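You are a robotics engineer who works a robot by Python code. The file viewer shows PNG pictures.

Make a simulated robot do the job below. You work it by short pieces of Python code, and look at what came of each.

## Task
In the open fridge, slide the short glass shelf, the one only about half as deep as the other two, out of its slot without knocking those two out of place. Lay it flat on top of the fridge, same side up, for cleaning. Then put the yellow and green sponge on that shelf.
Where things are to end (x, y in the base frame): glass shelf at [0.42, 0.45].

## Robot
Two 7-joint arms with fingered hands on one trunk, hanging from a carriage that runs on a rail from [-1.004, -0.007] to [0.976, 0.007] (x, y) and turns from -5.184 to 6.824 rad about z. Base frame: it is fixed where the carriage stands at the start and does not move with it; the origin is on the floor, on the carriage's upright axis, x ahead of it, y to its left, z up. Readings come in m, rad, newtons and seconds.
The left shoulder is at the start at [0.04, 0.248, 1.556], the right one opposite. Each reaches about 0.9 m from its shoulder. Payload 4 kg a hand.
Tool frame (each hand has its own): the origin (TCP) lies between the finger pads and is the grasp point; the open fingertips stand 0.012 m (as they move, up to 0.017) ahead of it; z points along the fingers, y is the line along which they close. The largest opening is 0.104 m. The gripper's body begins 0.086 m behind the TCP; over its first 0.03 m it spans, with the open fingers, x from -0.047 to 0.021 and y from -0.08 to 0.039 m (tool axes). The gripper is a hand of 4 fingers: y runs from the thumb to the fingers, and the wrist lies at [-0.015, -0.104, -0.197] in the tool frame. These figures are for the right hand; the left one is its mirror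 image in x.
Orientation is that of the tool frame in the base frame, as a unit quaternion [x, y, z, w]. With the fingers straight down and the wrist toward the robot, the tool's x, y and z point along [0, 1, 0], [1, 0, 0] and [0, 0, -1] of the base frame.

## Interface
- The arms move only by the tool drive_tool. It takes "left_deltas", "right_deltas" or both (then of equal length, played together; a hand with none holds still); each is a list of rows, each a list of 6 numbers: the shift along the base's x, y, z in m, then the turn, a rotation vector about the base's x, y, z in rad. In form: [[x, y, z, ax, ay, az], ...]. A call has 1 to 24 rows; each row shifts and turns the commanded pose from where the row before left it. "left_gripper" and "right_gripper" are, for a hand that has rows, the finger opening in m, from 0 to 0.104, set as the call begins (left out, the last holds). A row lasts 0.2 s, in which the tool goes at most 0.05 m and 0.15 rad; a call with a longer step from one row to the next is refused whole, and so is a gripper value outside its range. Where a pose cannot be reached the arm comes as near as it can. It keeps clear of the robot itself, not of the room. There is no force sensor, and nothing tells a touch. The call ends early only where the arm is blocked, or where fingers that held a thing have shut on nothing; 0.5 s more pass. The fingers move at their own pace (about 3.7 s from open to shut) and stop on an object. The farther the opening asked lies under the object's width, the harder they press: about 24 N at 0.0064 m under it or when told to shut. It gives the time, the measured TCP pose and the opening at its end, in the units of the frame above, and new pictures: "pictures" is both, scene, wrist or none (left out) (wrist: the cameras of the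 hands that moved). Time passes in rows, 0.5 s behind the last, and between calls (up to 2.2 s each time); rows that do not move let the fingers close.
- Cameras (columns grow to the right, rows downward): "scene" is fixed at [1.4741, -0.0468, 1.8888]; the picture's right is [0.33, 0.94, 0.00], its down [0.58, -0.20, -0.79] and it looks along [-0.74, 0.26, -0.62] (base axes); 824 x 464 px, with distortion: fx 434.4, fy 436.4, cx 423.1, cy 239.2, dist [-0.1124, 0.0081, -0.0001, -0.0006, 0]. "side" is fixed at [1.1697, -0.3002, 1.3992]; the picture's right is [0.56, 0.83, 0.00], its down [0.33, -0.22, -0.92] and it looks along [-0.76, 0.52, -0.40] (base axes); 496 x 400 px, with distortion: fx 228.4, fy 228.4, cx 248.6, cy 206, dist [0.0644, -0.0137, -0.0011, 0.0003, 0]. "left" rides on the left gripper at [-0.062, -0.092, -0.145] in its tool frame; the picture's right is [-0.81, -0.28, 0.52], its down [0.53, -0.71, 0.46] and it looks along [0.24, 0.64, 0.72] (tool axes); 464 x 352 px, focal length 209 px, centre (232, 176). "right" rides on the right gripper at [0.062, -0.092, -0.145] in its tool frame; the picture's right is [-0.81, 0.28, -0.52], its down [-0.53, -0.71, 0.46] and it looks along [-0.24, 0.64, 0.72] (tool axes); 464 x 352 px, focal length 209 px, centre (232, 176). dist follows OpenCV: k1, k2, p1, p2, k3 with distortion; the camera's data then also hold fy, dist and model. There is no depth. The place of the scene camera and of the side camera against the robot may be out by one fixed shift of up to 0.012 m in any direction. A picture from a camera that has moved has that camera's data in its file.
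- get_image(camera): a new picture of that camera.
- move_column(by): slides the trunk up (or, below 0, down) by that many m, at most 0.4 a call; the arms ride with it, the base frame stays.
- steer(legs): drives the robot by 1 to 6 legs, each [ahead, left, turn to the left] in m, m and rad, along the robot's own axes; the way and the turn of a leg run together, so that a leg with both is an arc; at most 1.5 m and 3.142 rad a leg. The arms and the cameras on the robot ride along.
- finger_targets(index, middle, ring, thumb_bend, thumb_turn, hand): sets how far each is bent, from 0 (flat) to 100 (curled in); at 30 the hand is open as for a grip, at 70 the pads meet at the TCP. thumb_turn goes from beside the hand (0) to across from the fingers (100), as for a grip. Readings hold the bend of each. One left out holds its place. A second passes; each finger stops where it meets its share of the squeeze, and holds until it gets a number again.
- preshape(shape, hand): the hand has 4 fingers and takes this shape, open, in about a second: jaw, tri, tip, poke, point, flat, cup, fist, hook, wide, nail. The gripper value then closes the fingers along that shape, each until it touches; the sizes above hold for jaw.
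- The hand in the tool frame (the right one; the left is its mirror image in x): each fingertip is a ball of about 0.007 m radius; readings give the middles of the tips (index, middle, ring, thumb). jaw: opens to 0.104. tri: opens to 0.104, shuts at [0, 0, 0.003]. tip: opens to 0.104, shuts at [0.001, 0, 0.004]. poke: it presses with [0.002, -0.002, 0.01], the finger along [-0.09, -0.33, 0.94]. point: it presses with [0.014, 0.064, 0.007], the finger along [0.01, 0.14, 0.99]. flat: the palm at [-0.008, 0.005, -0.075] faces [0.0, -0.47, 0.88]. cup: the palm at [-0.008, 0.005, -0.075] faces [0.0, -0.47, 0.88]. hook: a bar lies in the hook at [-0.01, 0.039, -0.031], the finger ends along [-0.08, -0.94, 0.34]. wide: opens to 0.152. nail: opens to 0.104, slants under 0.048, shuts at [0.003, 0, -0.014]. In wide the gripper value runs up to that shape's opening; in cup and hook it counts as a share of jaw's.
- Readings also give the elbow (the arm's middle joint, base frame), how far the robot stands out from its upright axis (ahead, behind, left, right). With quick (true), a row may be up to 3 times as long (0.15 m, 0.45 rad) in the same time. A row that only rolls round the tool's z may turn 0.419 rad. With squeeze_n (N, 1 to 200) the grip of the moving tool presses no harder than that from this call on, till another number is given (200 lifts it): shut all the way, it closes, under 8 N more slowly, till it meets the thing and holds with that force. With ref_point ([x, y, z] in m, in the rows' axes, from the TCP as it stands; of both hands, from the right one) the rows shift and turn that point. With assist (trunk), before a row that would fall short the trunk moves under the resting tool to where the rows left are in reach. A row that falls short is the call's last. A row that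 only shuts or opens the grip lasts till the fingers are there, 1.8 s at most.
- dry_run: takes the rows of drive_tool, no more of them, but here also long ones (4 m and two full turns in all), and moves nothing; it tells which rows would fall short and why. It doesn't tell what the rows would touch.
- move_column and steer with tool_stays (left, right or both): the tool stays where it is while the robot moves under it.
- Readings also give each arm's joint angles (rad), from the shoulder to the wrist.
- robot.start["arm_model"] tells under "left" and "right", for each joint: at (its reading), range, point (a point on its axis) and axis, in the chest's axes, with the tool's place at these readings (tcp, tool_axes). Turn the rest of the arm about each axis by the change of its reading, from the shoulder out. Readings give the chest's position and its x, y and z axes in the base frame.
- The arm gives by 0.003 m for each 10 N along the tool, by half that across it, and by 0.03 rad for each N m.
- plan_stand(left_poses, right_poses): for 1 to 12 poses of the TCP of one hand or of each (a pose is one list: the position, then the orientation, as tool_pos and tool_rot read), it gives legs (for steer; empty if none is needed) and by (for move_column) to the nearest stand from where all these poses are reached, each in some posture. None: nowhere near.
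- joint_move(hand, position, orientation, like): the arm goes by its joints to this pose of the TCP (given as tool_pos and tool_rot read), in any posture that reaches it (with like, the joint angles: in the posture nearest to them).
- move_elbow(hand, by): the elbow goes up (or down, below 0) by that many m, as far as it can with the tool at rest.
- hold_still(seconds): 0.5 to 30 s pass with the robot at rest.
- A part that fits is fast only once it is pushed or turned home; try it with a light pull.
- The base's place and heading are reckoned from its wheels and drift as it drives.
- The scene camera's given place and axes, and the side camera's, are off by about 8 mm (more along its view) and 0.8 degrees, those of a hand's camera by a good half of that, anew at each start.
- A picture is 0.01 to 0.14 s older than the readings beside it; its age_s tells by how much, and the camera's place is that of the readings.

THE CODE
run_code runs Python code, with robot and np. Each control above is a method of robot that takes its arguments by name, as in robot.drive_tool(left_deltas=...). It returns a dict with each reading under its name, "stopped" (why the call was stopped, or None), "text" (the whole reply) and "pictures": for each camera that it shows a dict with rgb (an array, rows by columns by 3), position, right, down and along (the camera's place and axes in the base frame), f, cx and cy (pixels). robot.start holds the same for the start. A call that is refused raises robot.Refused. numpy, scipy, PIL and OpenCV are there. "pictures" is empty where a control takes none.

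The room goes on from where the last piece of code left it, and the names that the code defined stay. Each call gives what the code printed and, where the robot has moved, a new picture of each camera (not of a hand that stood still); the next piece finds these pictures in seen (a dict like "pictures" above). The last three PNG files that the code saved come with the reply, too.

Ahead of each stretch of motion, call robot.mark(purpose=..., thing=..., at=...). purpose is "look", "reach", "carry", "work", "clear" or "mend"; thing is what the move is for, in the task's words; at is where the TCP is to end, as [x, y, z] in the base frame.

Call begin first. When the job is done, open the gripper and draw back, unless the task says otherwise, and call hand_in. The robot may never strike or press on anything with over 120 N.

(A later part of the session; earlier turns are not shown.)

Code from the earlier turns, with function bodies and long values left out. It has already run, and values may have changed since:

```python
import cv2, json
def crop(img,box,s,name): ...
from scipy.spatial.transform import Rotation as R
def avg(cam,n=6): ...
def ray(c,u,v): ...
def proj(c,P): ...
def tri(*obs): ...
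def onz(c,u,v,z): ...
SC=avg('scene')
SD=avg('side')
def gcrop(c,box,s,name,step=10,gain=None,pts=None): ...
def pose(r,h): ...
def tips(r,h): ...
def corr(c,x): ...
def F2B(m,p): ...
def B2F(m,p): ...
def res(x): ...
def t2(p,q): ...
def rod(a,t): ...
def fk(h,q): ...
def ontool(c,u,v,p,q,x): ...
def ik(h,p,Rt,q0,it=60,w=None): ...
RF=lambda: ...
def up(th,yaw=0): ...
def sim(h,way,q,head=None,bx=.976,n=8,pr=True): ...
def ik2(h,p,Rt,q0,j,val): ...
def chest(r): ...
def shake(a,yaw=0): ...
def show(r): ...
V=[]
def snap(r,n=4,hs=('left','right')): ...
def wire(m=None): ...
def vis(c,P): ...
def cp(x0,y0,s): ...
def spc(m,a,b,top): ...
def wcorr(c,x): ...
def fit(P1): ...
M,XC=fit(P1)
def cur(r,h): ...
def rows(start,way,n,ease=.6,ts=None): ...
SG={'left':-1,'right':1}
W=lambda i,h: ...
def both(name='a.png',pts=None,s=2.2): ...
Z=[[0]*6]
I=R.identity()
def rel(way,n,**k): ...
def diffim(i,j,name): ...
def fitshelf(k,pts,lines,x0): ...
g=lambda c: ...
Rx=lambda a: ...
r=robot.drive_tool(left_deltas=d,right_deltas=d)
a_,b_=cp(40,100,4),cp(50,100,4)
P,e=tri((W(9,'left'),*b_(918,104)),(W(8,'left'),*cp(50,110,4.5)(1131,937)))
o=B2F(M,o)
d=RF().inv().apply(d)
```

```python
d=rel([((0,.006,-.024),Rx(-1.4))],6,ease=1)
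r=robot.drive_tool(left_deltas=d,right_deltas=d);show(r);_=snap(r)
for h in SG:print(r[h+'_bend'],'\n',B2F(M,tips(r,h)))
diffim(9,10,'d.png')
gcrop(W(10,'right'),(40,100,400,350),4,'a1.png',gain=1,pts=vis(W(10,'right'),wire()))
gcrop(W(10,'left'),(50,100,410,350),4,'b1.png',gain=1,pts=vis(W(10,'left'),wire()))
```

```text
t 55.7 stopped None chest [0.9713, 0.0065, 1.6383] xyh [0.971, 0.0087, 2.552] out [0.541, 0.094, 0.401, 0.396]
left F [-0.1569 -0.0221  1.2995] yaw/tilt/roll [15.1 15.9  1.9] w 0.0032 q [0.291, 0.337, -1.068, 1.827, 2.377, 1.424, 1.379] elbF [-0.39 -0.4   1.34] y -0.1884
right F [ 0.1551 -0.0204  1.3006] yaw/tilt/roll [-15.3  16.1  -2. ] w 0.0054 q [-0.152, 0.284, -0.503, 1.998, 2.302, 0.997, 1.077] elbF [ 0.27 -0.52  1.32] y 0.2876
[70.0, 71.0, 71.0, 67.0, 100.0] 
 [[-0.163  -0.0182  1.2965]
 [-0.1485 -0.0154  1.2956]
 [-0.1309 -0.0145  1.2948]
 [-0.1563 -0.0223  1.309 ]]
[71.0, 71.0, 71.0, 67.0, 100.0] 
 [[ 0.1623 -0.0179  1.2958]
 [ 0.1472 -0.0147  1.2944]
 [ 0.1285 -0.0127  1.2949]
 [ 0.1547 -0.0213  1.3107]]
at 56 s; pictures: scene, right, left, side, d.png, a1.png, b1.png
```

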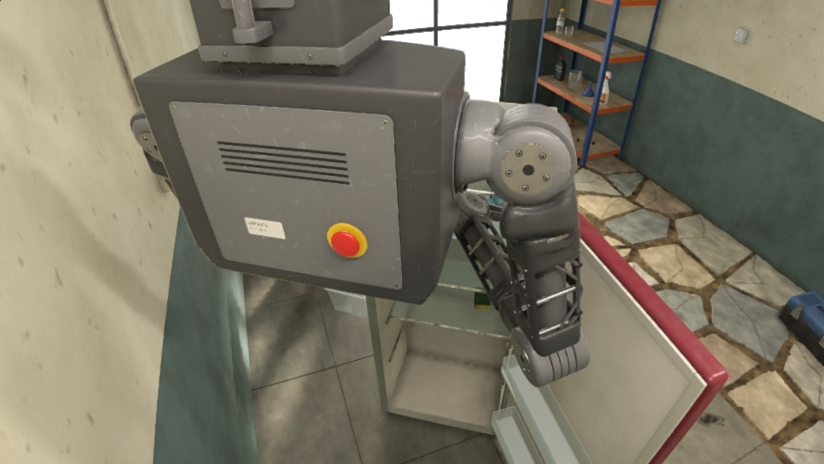

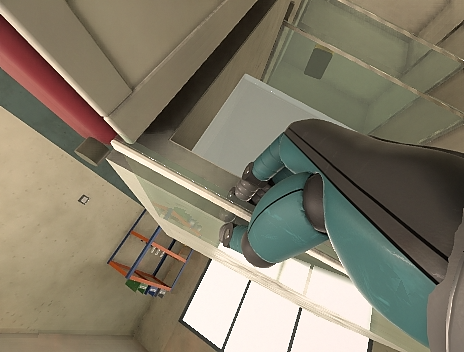

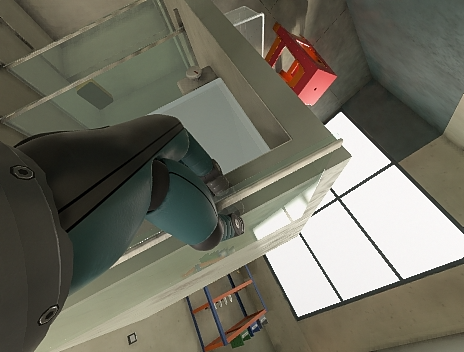

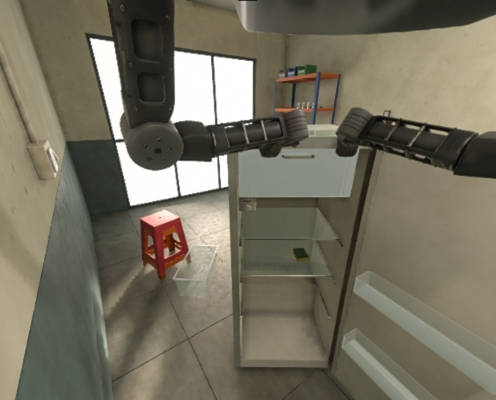

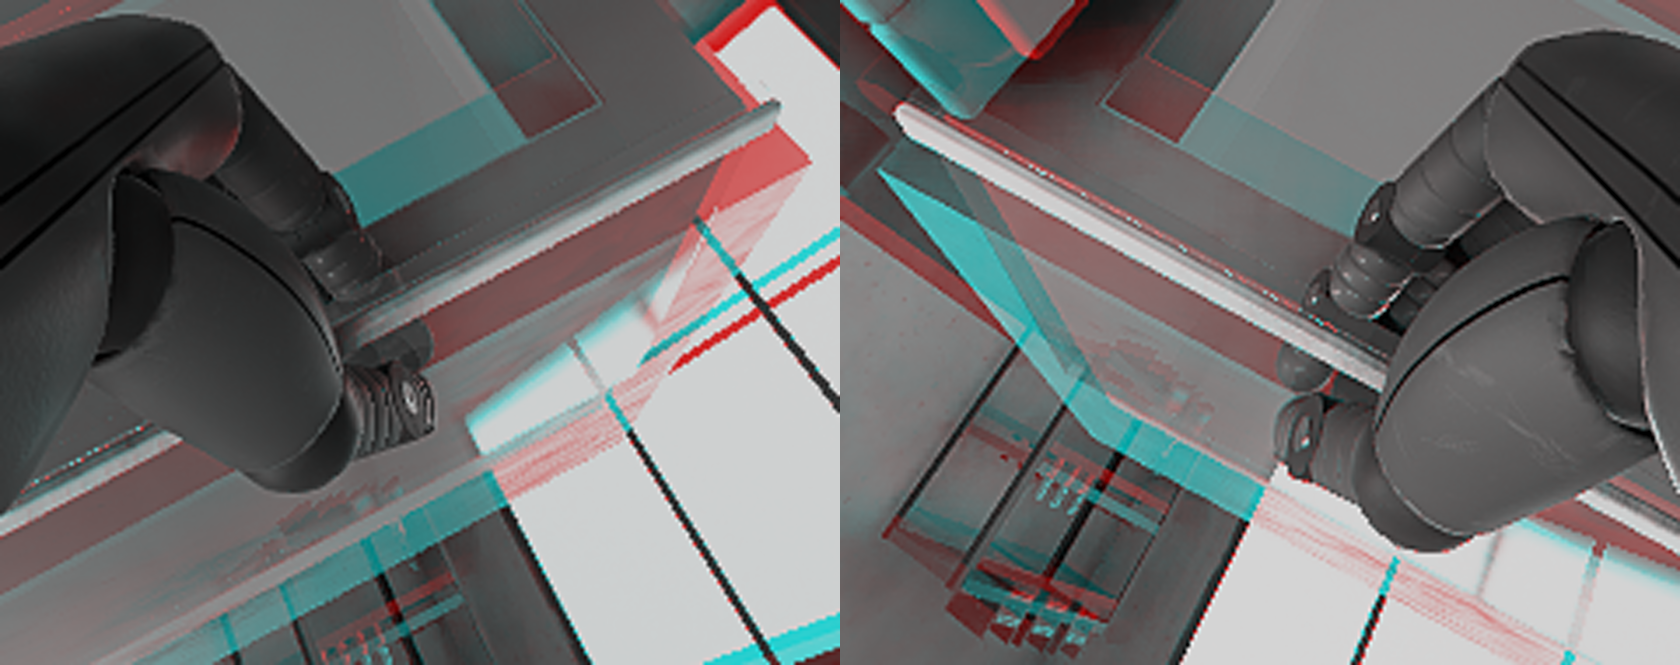

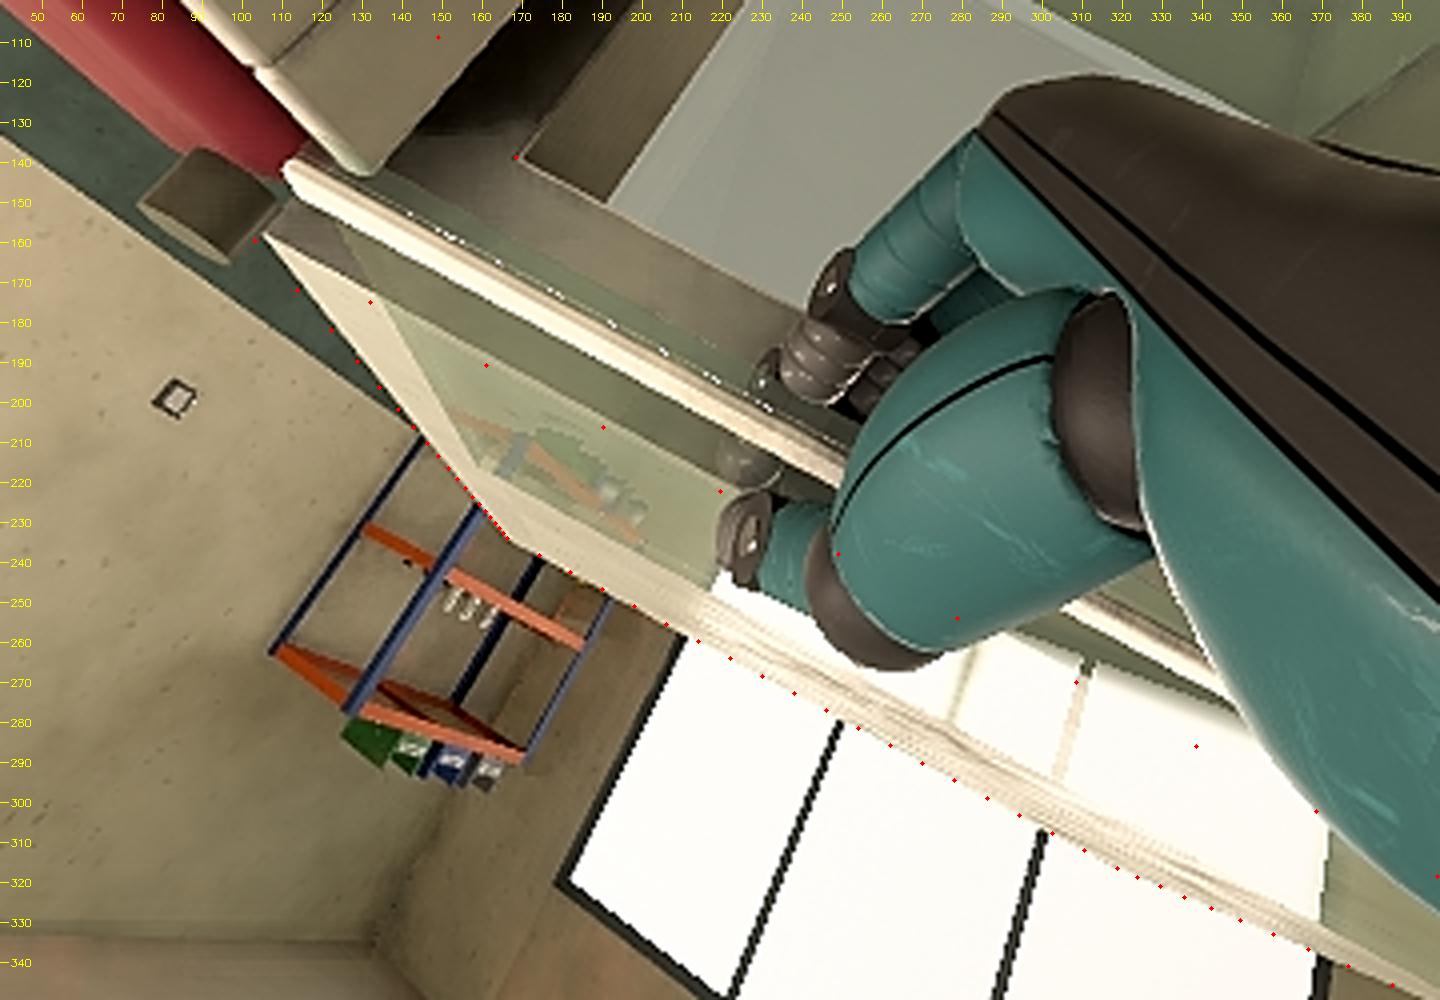

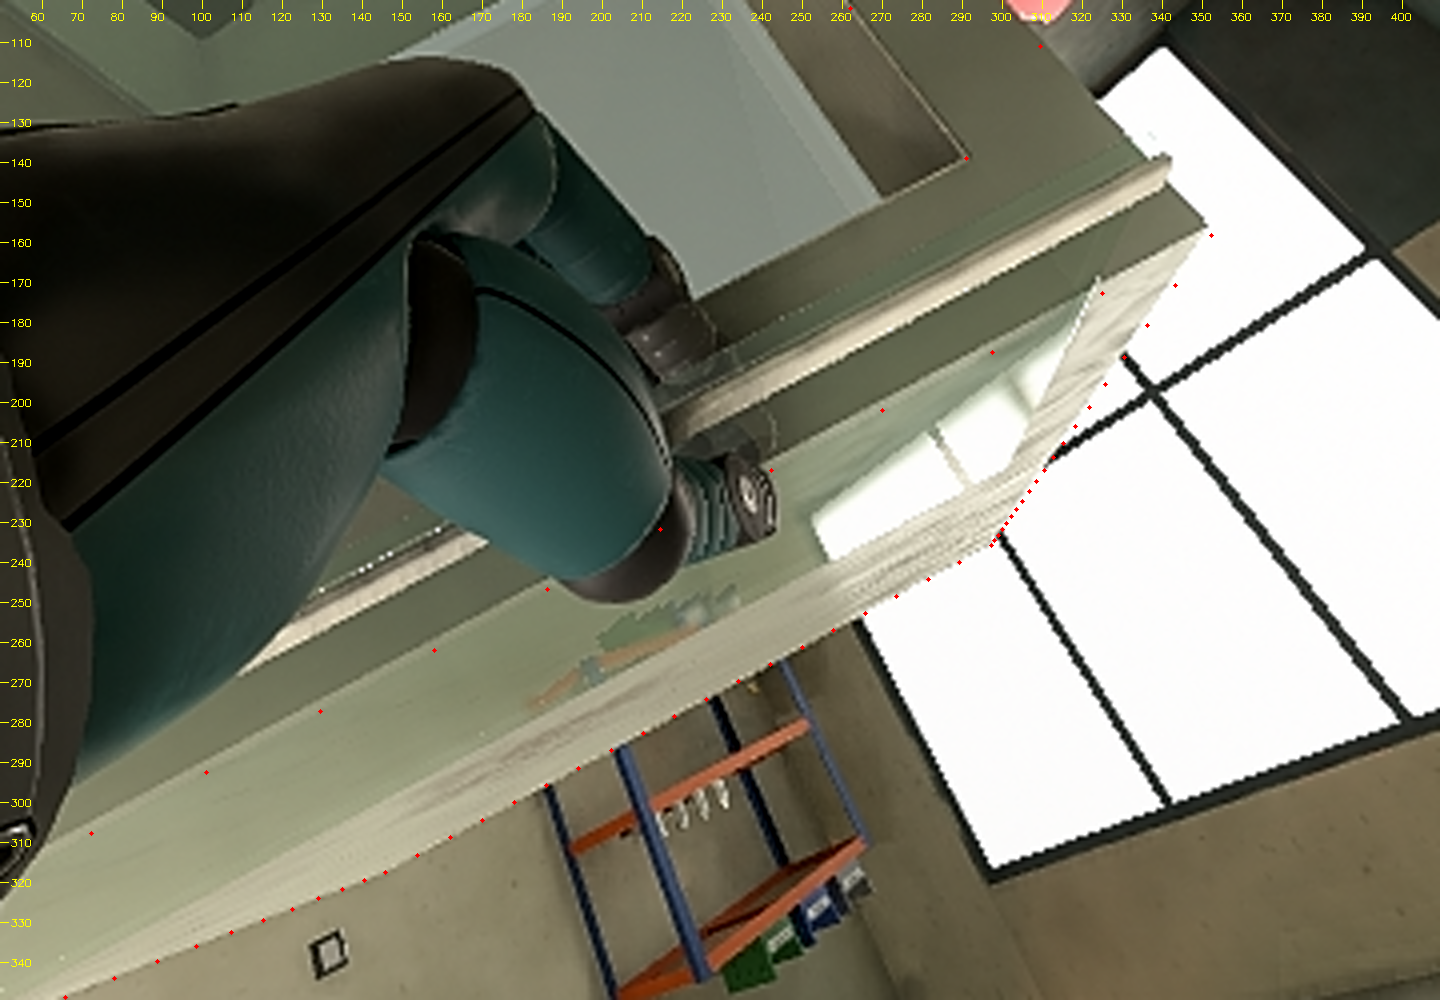

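```python
HT=1.299
def plan(th,yaw=16):
    UP={h:up(th,-SG[h]*yaw) for h in SG};z=HT+.0078-UP['right'].apply([-.011,.059,.003])[2]
    A={h+'_deltas':Z*2+rows(cur(r,h),[((SG[h]*.158,-.098,1.305),up(10,-SG[h]*yaw)),((SG[h]*.158,-.113,1.33),up(5,-SG[h]*yaw)),((SG[h]*.158,-.105,z),UP[h])],13) for h in SG}
    return A,UP,z
for th in(0,):
    A,UP,z=plan(th)
    B={k:v+rel([(0,.15,0)],6) for k,v in A.items()}
    print(th,z,robot.dry_run(**B)['text'])
    for h in SG: sim(h,[('now',*cur(r,h),1.638),('pre',(SG[h]*.158,-.105,z),UP[h],1.638),('end',(SG[h]*.158,.045,z),UP[h],1.638)],r[h+'_joint angles'],bx=.9713)
print(B2F(M,[.42,.45,0]),B2F(M,[.42-M['dx'],.45,0]))
```

```text
0 1.3658 every row is in reach
left fingertips at the last pose, as now bent (base frame): [[0.422, 0.252, 1.361], [0.428, 0.266, 1.361], [0.437, 0.281, 1.362], [0.426, 0.256, 1.376]]
right fingertips at the last pose, as now bent (base frame): [[0.607, 0.521, 1.358], [0.595, 0.51, 1.358], [0.583, 0.496, 1.359], [0.603, 0.517, 1.374]]
l now [ 0.29  0.34 -1.07  1.83  2.38  1.43  1.38] err 0.0000 minj6 1.43 elbF [-0.39 -0.4   1.34] y -0.19 wrF [-0.08 -0.23  1.35]
l pre [ 0.2   0.32 -1.    2.25  2.59  1.78  1.12] err 0.0000 minj6 1.46 elbF [-0.39 -0.42  1.33] y -0.20 wrF [-0.09 -0.29  1.47]
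l end [ 0.44  0.21 -0.82  1.85  2.79  1.56  1.05] err 0.0000 minj6 1.56 elbF [-0.35 -0.35  1.36] y -0.13 wrF [-0.09 -0.14  1.47]
r now [-0.15  0.28 -0.5   2.    2.31  0.99  1.08] err 0.0000 minj6 0.99 elbF [ 0.27 -0.52  1.32] y 0.29 wrF [ 0.08 -0.23  1.35]
r pre [-0.26  0.29 -0.47  2.44  2.61  1.42  0.75] err 0.0000 minj6 1.04 elbF [ 0.27 -0.56  1.33] y 0.27 wrF [ 0.09 -0.29  1.47]
r end [ 0.15  0.17 -0.39  2.02  2.78  1.36  0.67] err 0.0000 minj6 1.36 elbF [ 0.23 -0.43  1.32] y 0.31 wrF [ 0.09 -0.14  1.47]
[0.0004 0.1606 0.    ] [-0.0032  0.1658  0.    ]
at 56 s; pictures: scene, side
```

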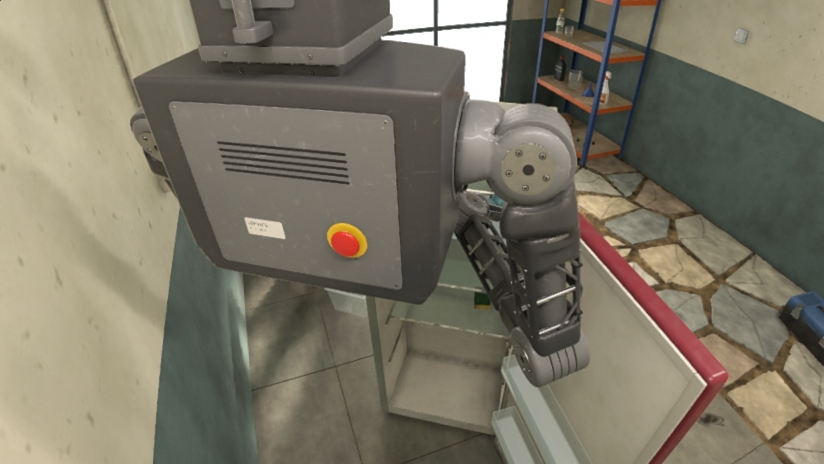

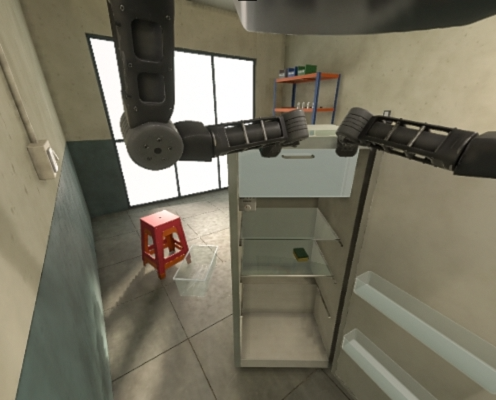

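```python
robot.mark(purpose="reach",thing="short glass shelf",at=F2B(M,[.158,-.105,z]).round(3).tolist())
A={k:Z+v for k,v in A.items()}
r=robot.drive_tool(**A,left_gripper=.104,right_gripper=.104);show(r);_=snap(r)
for h in SG:print(r[h+'_bend'],'\n',B2F(M,tips(r,h)))
M['H']=HT
gcrop(W(11,'right'),(60,70,420,330),4,'a1.png',gain=1,pts=vis(W(11,'right'),wire()))
gcrop(W(11,'left'),(30,70,390,330),4,'b1.png',gain=1,pts=vis(W(11,'left'),wire()))
```

```text
t 61.5 stopped None chest [0.971, 0.0066, 1.6379] xyh [0.971, 0.0087, 2.552] out [0.458, 0.094, 0.383, 0.402]
left F [-0.1585 -0.1043  1.364 ] yaw/tilt/roll [15.6 -0.1  0.2] w 0.0958 q [0.096, 0.246, -0.915, 2.246, 2.51, 1.703, 1.009] elbF [-0.36 -0.46  1.32] y -0.197
right F [ 0.1569 -0.1045  1.3644] yaw/tilt/roll [-15.8  -0.4   0.2] w 0.0947 q [-0.253, 0.298, -0.471, 2.445, 2.632, 1.428, 0.761] elbF [ 0.27 -0.55  1.33] y 0.2778
[31.0, 30.0, 30.0, 34.0, 97.0] 
 [[-0.1644 -0.1045  1.3045]
 [-0.1485 -0.0977  1.3047]
 [-0.1323 -0.0976  1.3039]
 [-0.1591 -0.1019  1.4241]]
[31.0, 30.0, 30.0, 35.0, 97.0] 
 [[ 0.1633 -0.1048  1.305 ]
 [ 0.147  -0.098   1.3049]
 [ 0.1313 -0.096   1.3049]
 [ 0.157  -0.1033  1.4237]]
at 64 s; pictures: scene, right, left, side, a1.png, b1.png
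```

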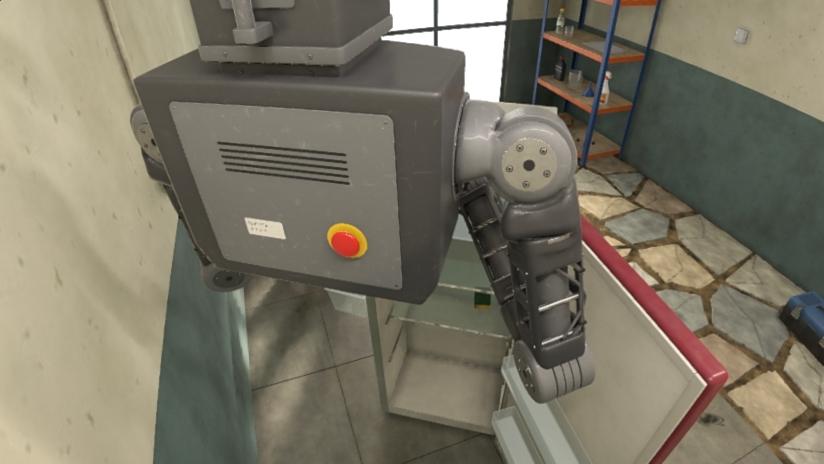

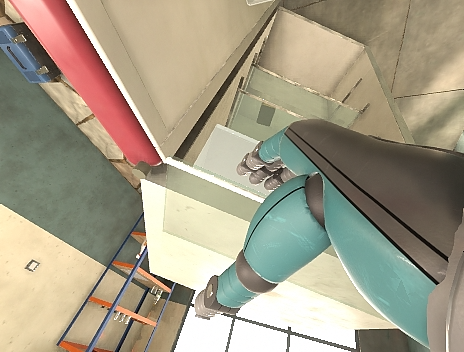

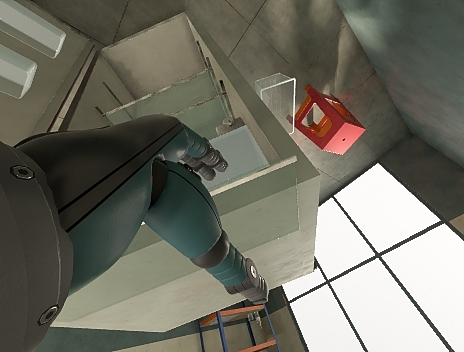

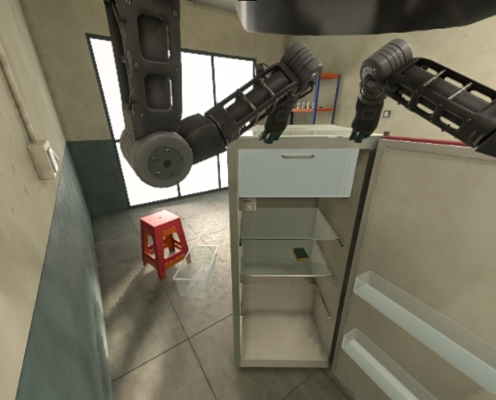

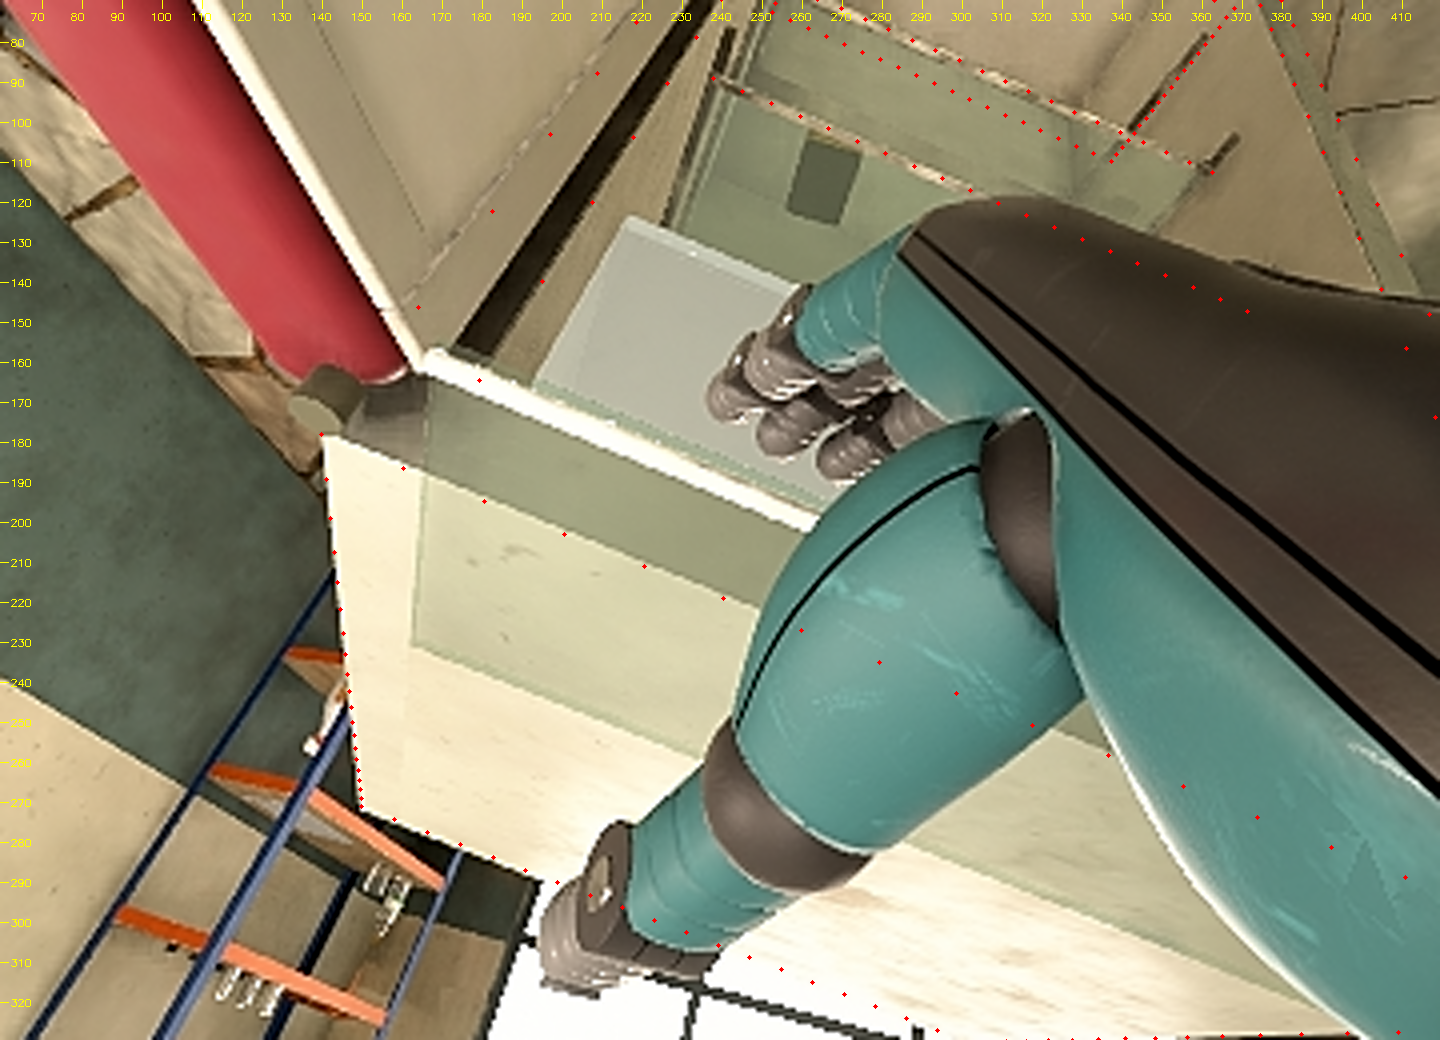

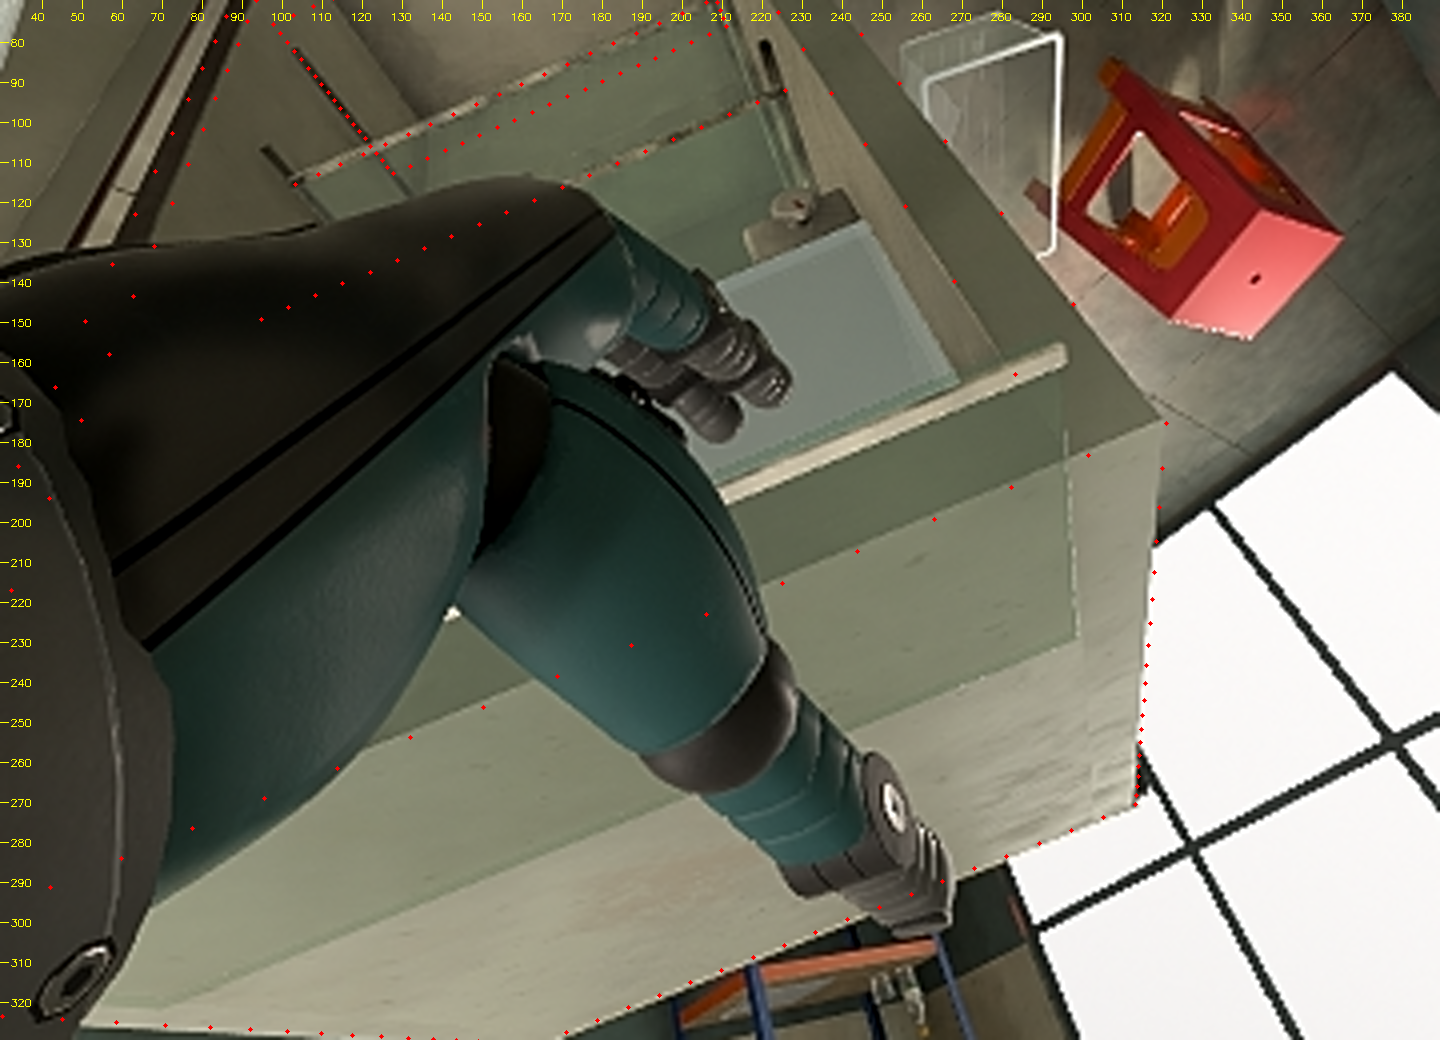

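```python
a_,b_=cp(60,70,4),cp(30,70,4)
for h,f,uv,zz in(('right',a_,(424,360),1.306),('right',a_,(412,645),1.304),('left',b_,(1067,353),1.306),('left',b_,(1078,637),1.304)): print(B2F(M,onz(W(11,h),*f(*uv),zz)))
robot.mark(purpose="work",thing="short glass shelf",at=F2B(M,[.157,.044,1.367]).round(3).tolist())
d=rel([(0,.075,.0025),(0,.148,.0025)],13,ease=.9)
r=robot.drive_tool(left_deltas=d,right_deltas=d);show(r);_=snap(r)
for h in SG:print(r[h+'_bend'],'\n',B2F(M,tips(r,h)))
gcrop(W(12,'right'),(60,70,420,330),4,'a1.png',gain=1,pts=vis(W(12,'right'),wire()))
gcrop(W(12,'left'),(30,70,390,330),4,'b1.png',gain=1,pts=vis(W(12,'left'),wire()))
```

```text
[ 0.2426 -0.0699  1.306 ]
[0.2424 0.1384 1.304 ]
[-0.2425 -0.0676  1.306 ]
[-0.2396  0.1394  1.304 ]
t 67.4 stopped stopped in row 12 (right hand): the arm was blocked; the commanded pose is now the measured one chest [0.9708, 0.0075, 1.6368] xyh [0.9722, 0.0077, 2.55] out [0.591, 0.094, 0.336, 0.353]
left F [-0.1564  0.0298  1.3729] yaw/tilt/roll [15.5 -0.3 -0.2] w 0.0957 q [0.325, 0.11, -0.721, 1.915, 2.686, 1.548, 0.906] elbF [-0.32 -0.38  1.33] y -0.1188
right F [0.15   0.0136 1.368 ] yaw/tilt/roll [-14.3  -7.2  -0.4] w 0.0968 q [0.131, 0.157, -0.375, 2.121, 2.862, 1.536, 0.59] elbF [ 0.23 -0.43  1.32] y 0.3104
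[31.0, 30.0, 30.0, 34.0, 97.0] 
 [[-0.1618  0.0294  1.3134]
 [-0.1457  0.0363  1.3143]
 [-0.1282  0.0372  1.3146]
 [-0.1574  0.0323  1.433 ]]
[34.0, 34.0, 34.0, 33.0, 98.0] 
 [[0.1547 0.0103 1.3154]
 [0.1379 0.0156 1.3137]
 [0.1225 0.0138 1.314 ]
 [0.152  0.023  1.4219]]
at 70 s; pictures: scene, right, left, side, a1.png, b1.png
```

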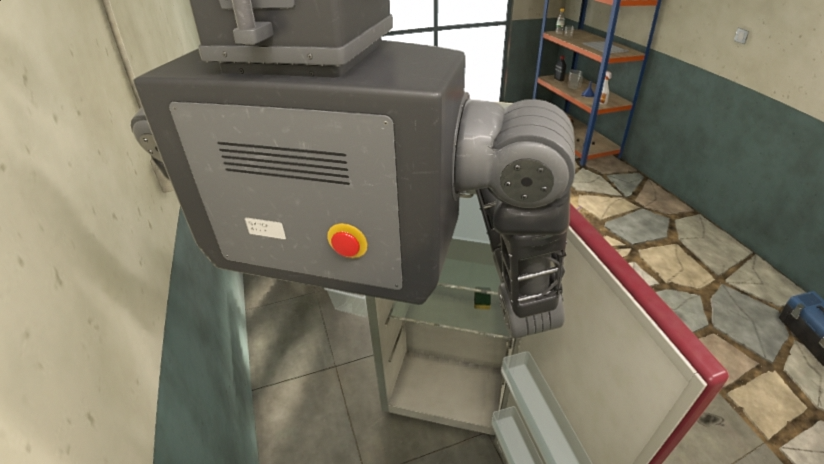

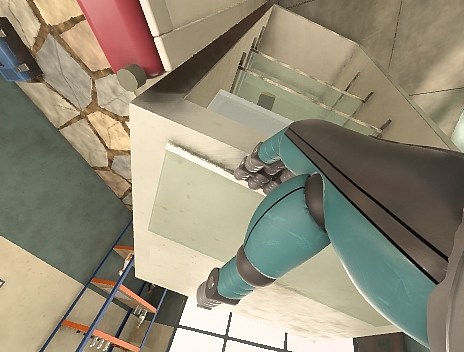

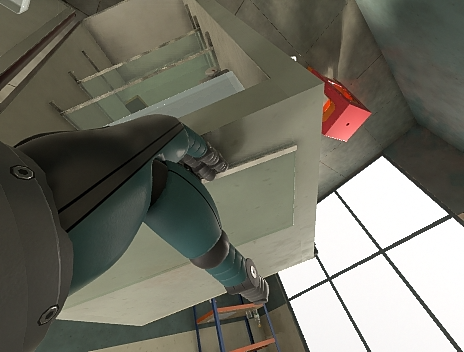

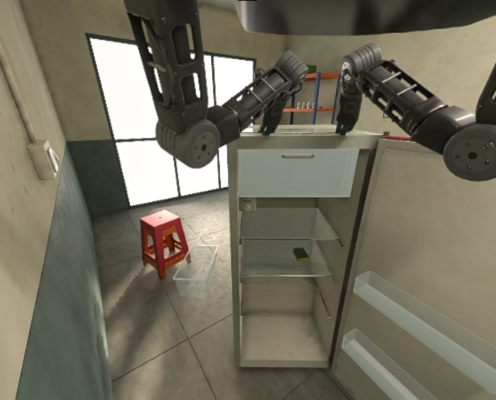

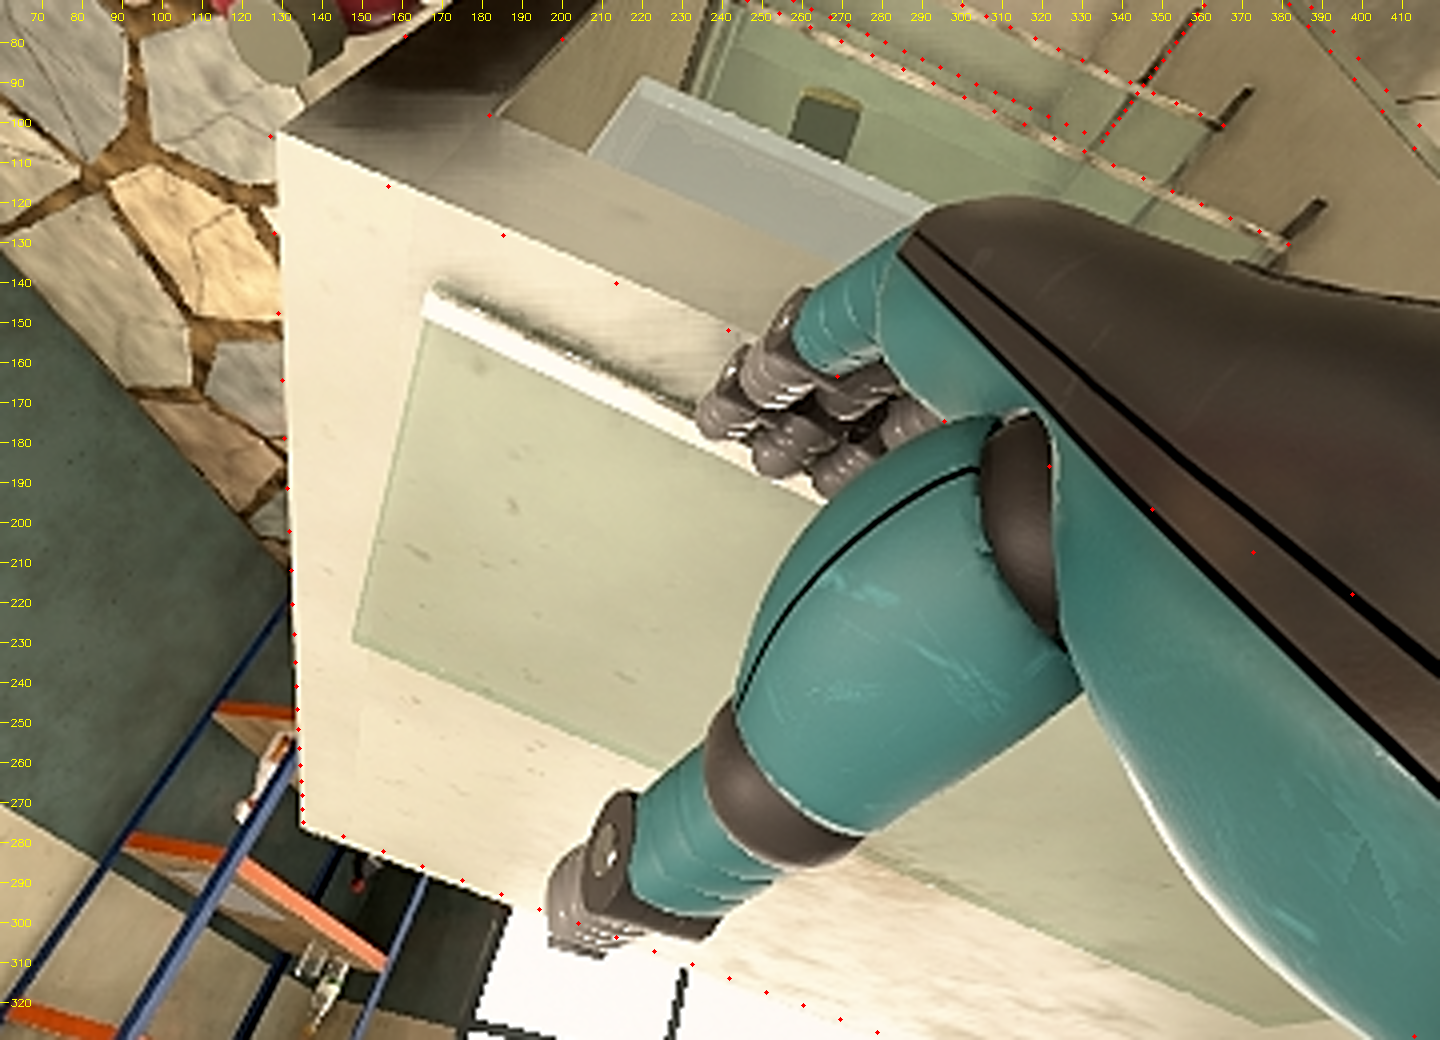

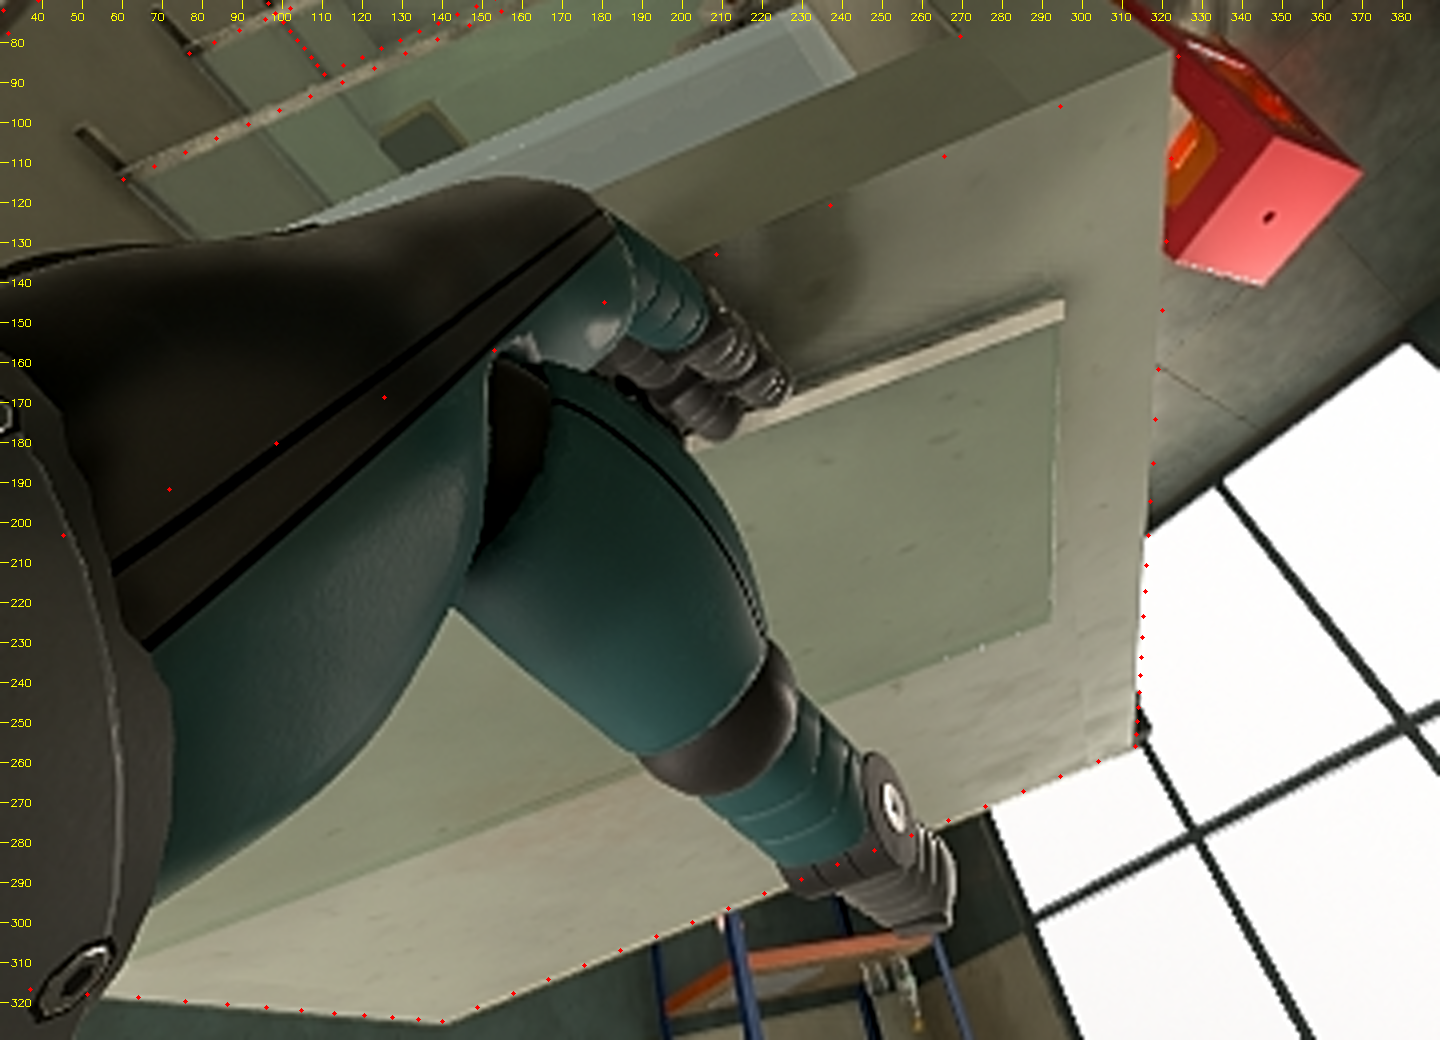

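```python
Pc=[B2F(M,onz(W(12,h),*f(*uv),zz)) for h,f,uv,zz in(('right',a_,(427,293),1.306),('right',a_,(352,641),1.304),('left',b_,(1064,299),1.306),('left',b_,(1052,622),1.304))]
print(np.array(Pc),np.mean(Pc,0),F2B(M,np.mean(Pc,0)))
print(r['text'])
for h in SG:print(h,B2F(M,V[-1][h]['position']),B2F(M,pose(r,h)[0]+pose(r,h)[1].apply([SG[h]*.062,-.092,-.145])))
S1=avg('scene');D1=avg('side')
print('door shift px',cv2.phaseCorrelate(g(SC)[340:420,670:735],g(S1)[340:420,670:735]),'fridge',cv2.phaseCorrelate(g(SD)[190:280,220:360],g(D1)[190:280,220:360]))
```

```text
[[ 0.2359  0.021   1.306 ]
 [ 0.2509  0.2318  1.304 ]
 [-0.2456  0.0554  1.306 ]
 [-0.2297  0.2669  1.304 ]] [0.0029 0.1438 1.305 ] [0.4353 0.4427 1.305 ]
time: 67.4
left_tool_pos: [0.4407, 0.2469, 1.3729]
left_tool_rot: [0.575, 0.415, -0.411, -0.573]
left_gripper_width: 0.0957
left_shape: jaw
left_bend: [31.0, 30.0, 30.0, 34.0, 97.0]
left_fingertips: [[-0.0055, 0.0595, 0.0014], [0.0119, 0.0586, 0.0038], [0.029, 0.0584, 0.0], [-0.0001, -0.0601, 0.0024]]
left_joint angles: [0.325, 0.11, -0.721, 1.915, 2.686, 1.548, 0.906]
left_elbow: [0.6894, -0.1188, 1.3337]
right_tool_pos: [0.6256, 0.4918, 1.368]
right_tool_rot: [0.7, 0.269, -0.233, -0.619]
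right_gripper_width: 0.0968
right_shape: jaw
right_bend: [34.0, 34.0, 34.0, 33.0, 98.0]
right_fingertips: [[0.005, 0.0525, 0.0046], [-0.0126, 0.0539, 0.0058], [-0.0271, 0.0542, 0.0002], [-0.0001, -0.0547, 0.0028]]
right_joint angles: [0.131, 0.157, -0.375, 2.121, 2.862, 1.536, 0.59]
right_elbow: [1.0405, 0.3104, 1.321]
left joints allow a turn about the tool's z of: [5.061, -0.524]
right joints allow a turn about the tool's z of: [0.175, -5.061]
trunk travel left (down, up): [-0.76, 0.003]
robot x, y, heading: [0.9722, 0.0077, 2.55]
stands out: [0.591, 0.094, 0.336, 0.353]
chest position: [0.9708, 0.0075, 1.6368]
chest axes: [[-0.8315, 0.5555, 0.0002], [-0.5555, -0.8315, 0.0001], [0.0002, 0.0, 1.0]]
stopped in row 12 (right hand): the arm was blocked; the commanded pose is now the measured one
left [-0.1775 -0.1268  1.4659] [-0.1778 -0.1261  1.4655]
right [ 0.1762 -0.1347  1.4743] [ 0.1768 -0.1298  1.4778]
door shift px ((-0.0022555972608770958, 0.007275629368024283), 1.0059997510578897) fridge ((-0.04656784159732297, -0.001622855817466018), 0.9143880908136015)
at 75 s; pictures: none, as the robot has not moved
```

```python
A={}
for h,Uf,zt in(('left',up(-3,16),1.3085),('right',up(-5,-20),1.3093)):
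    p,q=cur(r,h);ft=np.array(r[h+'_fingertips']);t=ft[1:3].mean(0);t0=p+q.apply(t)
    def tcp(tp,U):
        o=np.array(tp)-U.apply(t);o[2]=tp[2]-U.apply(ft[:3])[:,2].min();return o
    way=[(tcp((t0[0],t0[1],zt),Uf),Uf),(tcp((t0[0],.052,zt),Uf),Uf)]
    A[h+'_deltas']=rows((p,q),way,9,ts=[0,.3,1],ease=.5)
    sim(h,[('now',p,q,1.637)]+[('w',*w,1.637) for w in way],r[h+'_joint angles'],bx=.971)
dr=robot.dry_run(**A);print(dr['text'])
if dr['text'].startswith('every row'):
    robot.mark(purpose="mend",thing="short glass shelf",at=F2B(M,way[-1][0]).round(3).tolist())
    r=robot.drive_tool(**A);show(r);_=snap(r)
    for h in SG:print(r[h+'_bend'],'\n',B2F(M,tips(r,h)))
    gcrop(W(-1,'right'),(60,70,420,330),4,'a1.png',gain=1,pts=vis(W(-1,'right'),wire()))
    gcrop(W(-1,'left'),(30,70,390,330),4,'b1.png',gain=1,pts=vis(W(-1,'left'),wire()))
```

```text
l now [ 0.32  0.11 -0.72  1.92  2.69  1.55  0.91] err 0.0000 minj6 1.55 elbF [-0.32 -0.38  1.34] y -0.12 wrF [-0.09 -0.16  1.48]
l w [ 0.33  0.09 -0.7   1.9   2.72  1.58  0.89] err 0.0000 minj6 1.55 elbF [-0.32 -0.38  1.34] y -0.11 wrF [-0.09 -0.15  1.48]
l w [ 0.36  0.08 -0.69  1.85  2.73  1.55  0.89] err 0.0000 minj6 1.55 elbF [-0.31 -0.37  1.34] y -0.11 wrF [-0.09 -0.13  1.48]
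r now [ 0.12  0.12 -0.36  2.12  2.84  1.52  0.55] err 0.0000 minj6 1.52 elbF [ 0.22 -0.44  1.32] y 0.30 wrF [ 0.09 -0.16  1.5 ]
r w [ 0.11  0.09 -0.39  2.09  2.71  1.51  0.65] err 0.0000 minj6 1.51 elbF [ 0.21 -0.44  1.32] y 0.28 wrF [ 0.07 -0.16  1.48]
r w [ 0.2   0.06 -0.37  1.97  2.74  1.48  0.65] err 0.0000 minj6 1.48 elbF [ 0.2  -0.41  1.32] y 0.30 wrF [ 0.07 -0.12  1.48]
every row is in reach
left fingertips at the last pose, as now bent (base frame): [[0.427, 0.249, 1.307], [0.431, 0.266, 1.307], [0.439, 0.28, 1.307], [0.424, 0.257, 1.426]]
right fingertips at the last pose, as now bent (base frame): [[0.605, 0.514, 1.311], [0.591, 0.503, 1.311], [0.581, 0.491, 1.311], [0.598, 0.515, 1.418]]
t 79.9 stopped None chest [0.9722, 0.007, 1.6385] xyh [0.9714, 0.0025, 2.553] out [0.607, 0.094, 0.324, 0.334]
left F [-0.1557  0.0457  1.3718] yaw/tilt/roll [15.8 -3.3  0.1] w 0.0958 q [0.363, 0.073, -0.681, 1.85, 2.731, 1.557, 0.873] elbF [-0.31 -0.37  1.34] y -0.1031
right F [0.1484 0.046  1.3676] yaw/tilt/roll [-20.4  -3.8   0.4] w 0.091 q [0.202, 0.101, -0.396, 1.979, 2.745, 1.478, 0.693] elbF [ 0.21 -0.41  1.33] y 0.3043
[31.0, 30.0, 30.0, 34.0, 97.0] 
 [[-0.1605  0.0423  1.3123]
 [-0.1468  0.0493  1.3136]
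 [-0.1281  0.05    1.3128]
 [-0.1573  0.0513  1.4317]]
[35.0, 35.0, 35.0, 35.0, 98.0] 
 [[0.1532 0.0454 1.3149]
 [0.1378 0.0498 1.3157]
 [0.1224 0.0534 1.3141]
 [0.1507 0.0521 1.4219]]
at 82 s; pictures: scene, right, left, side, a1.png, b1.png
```

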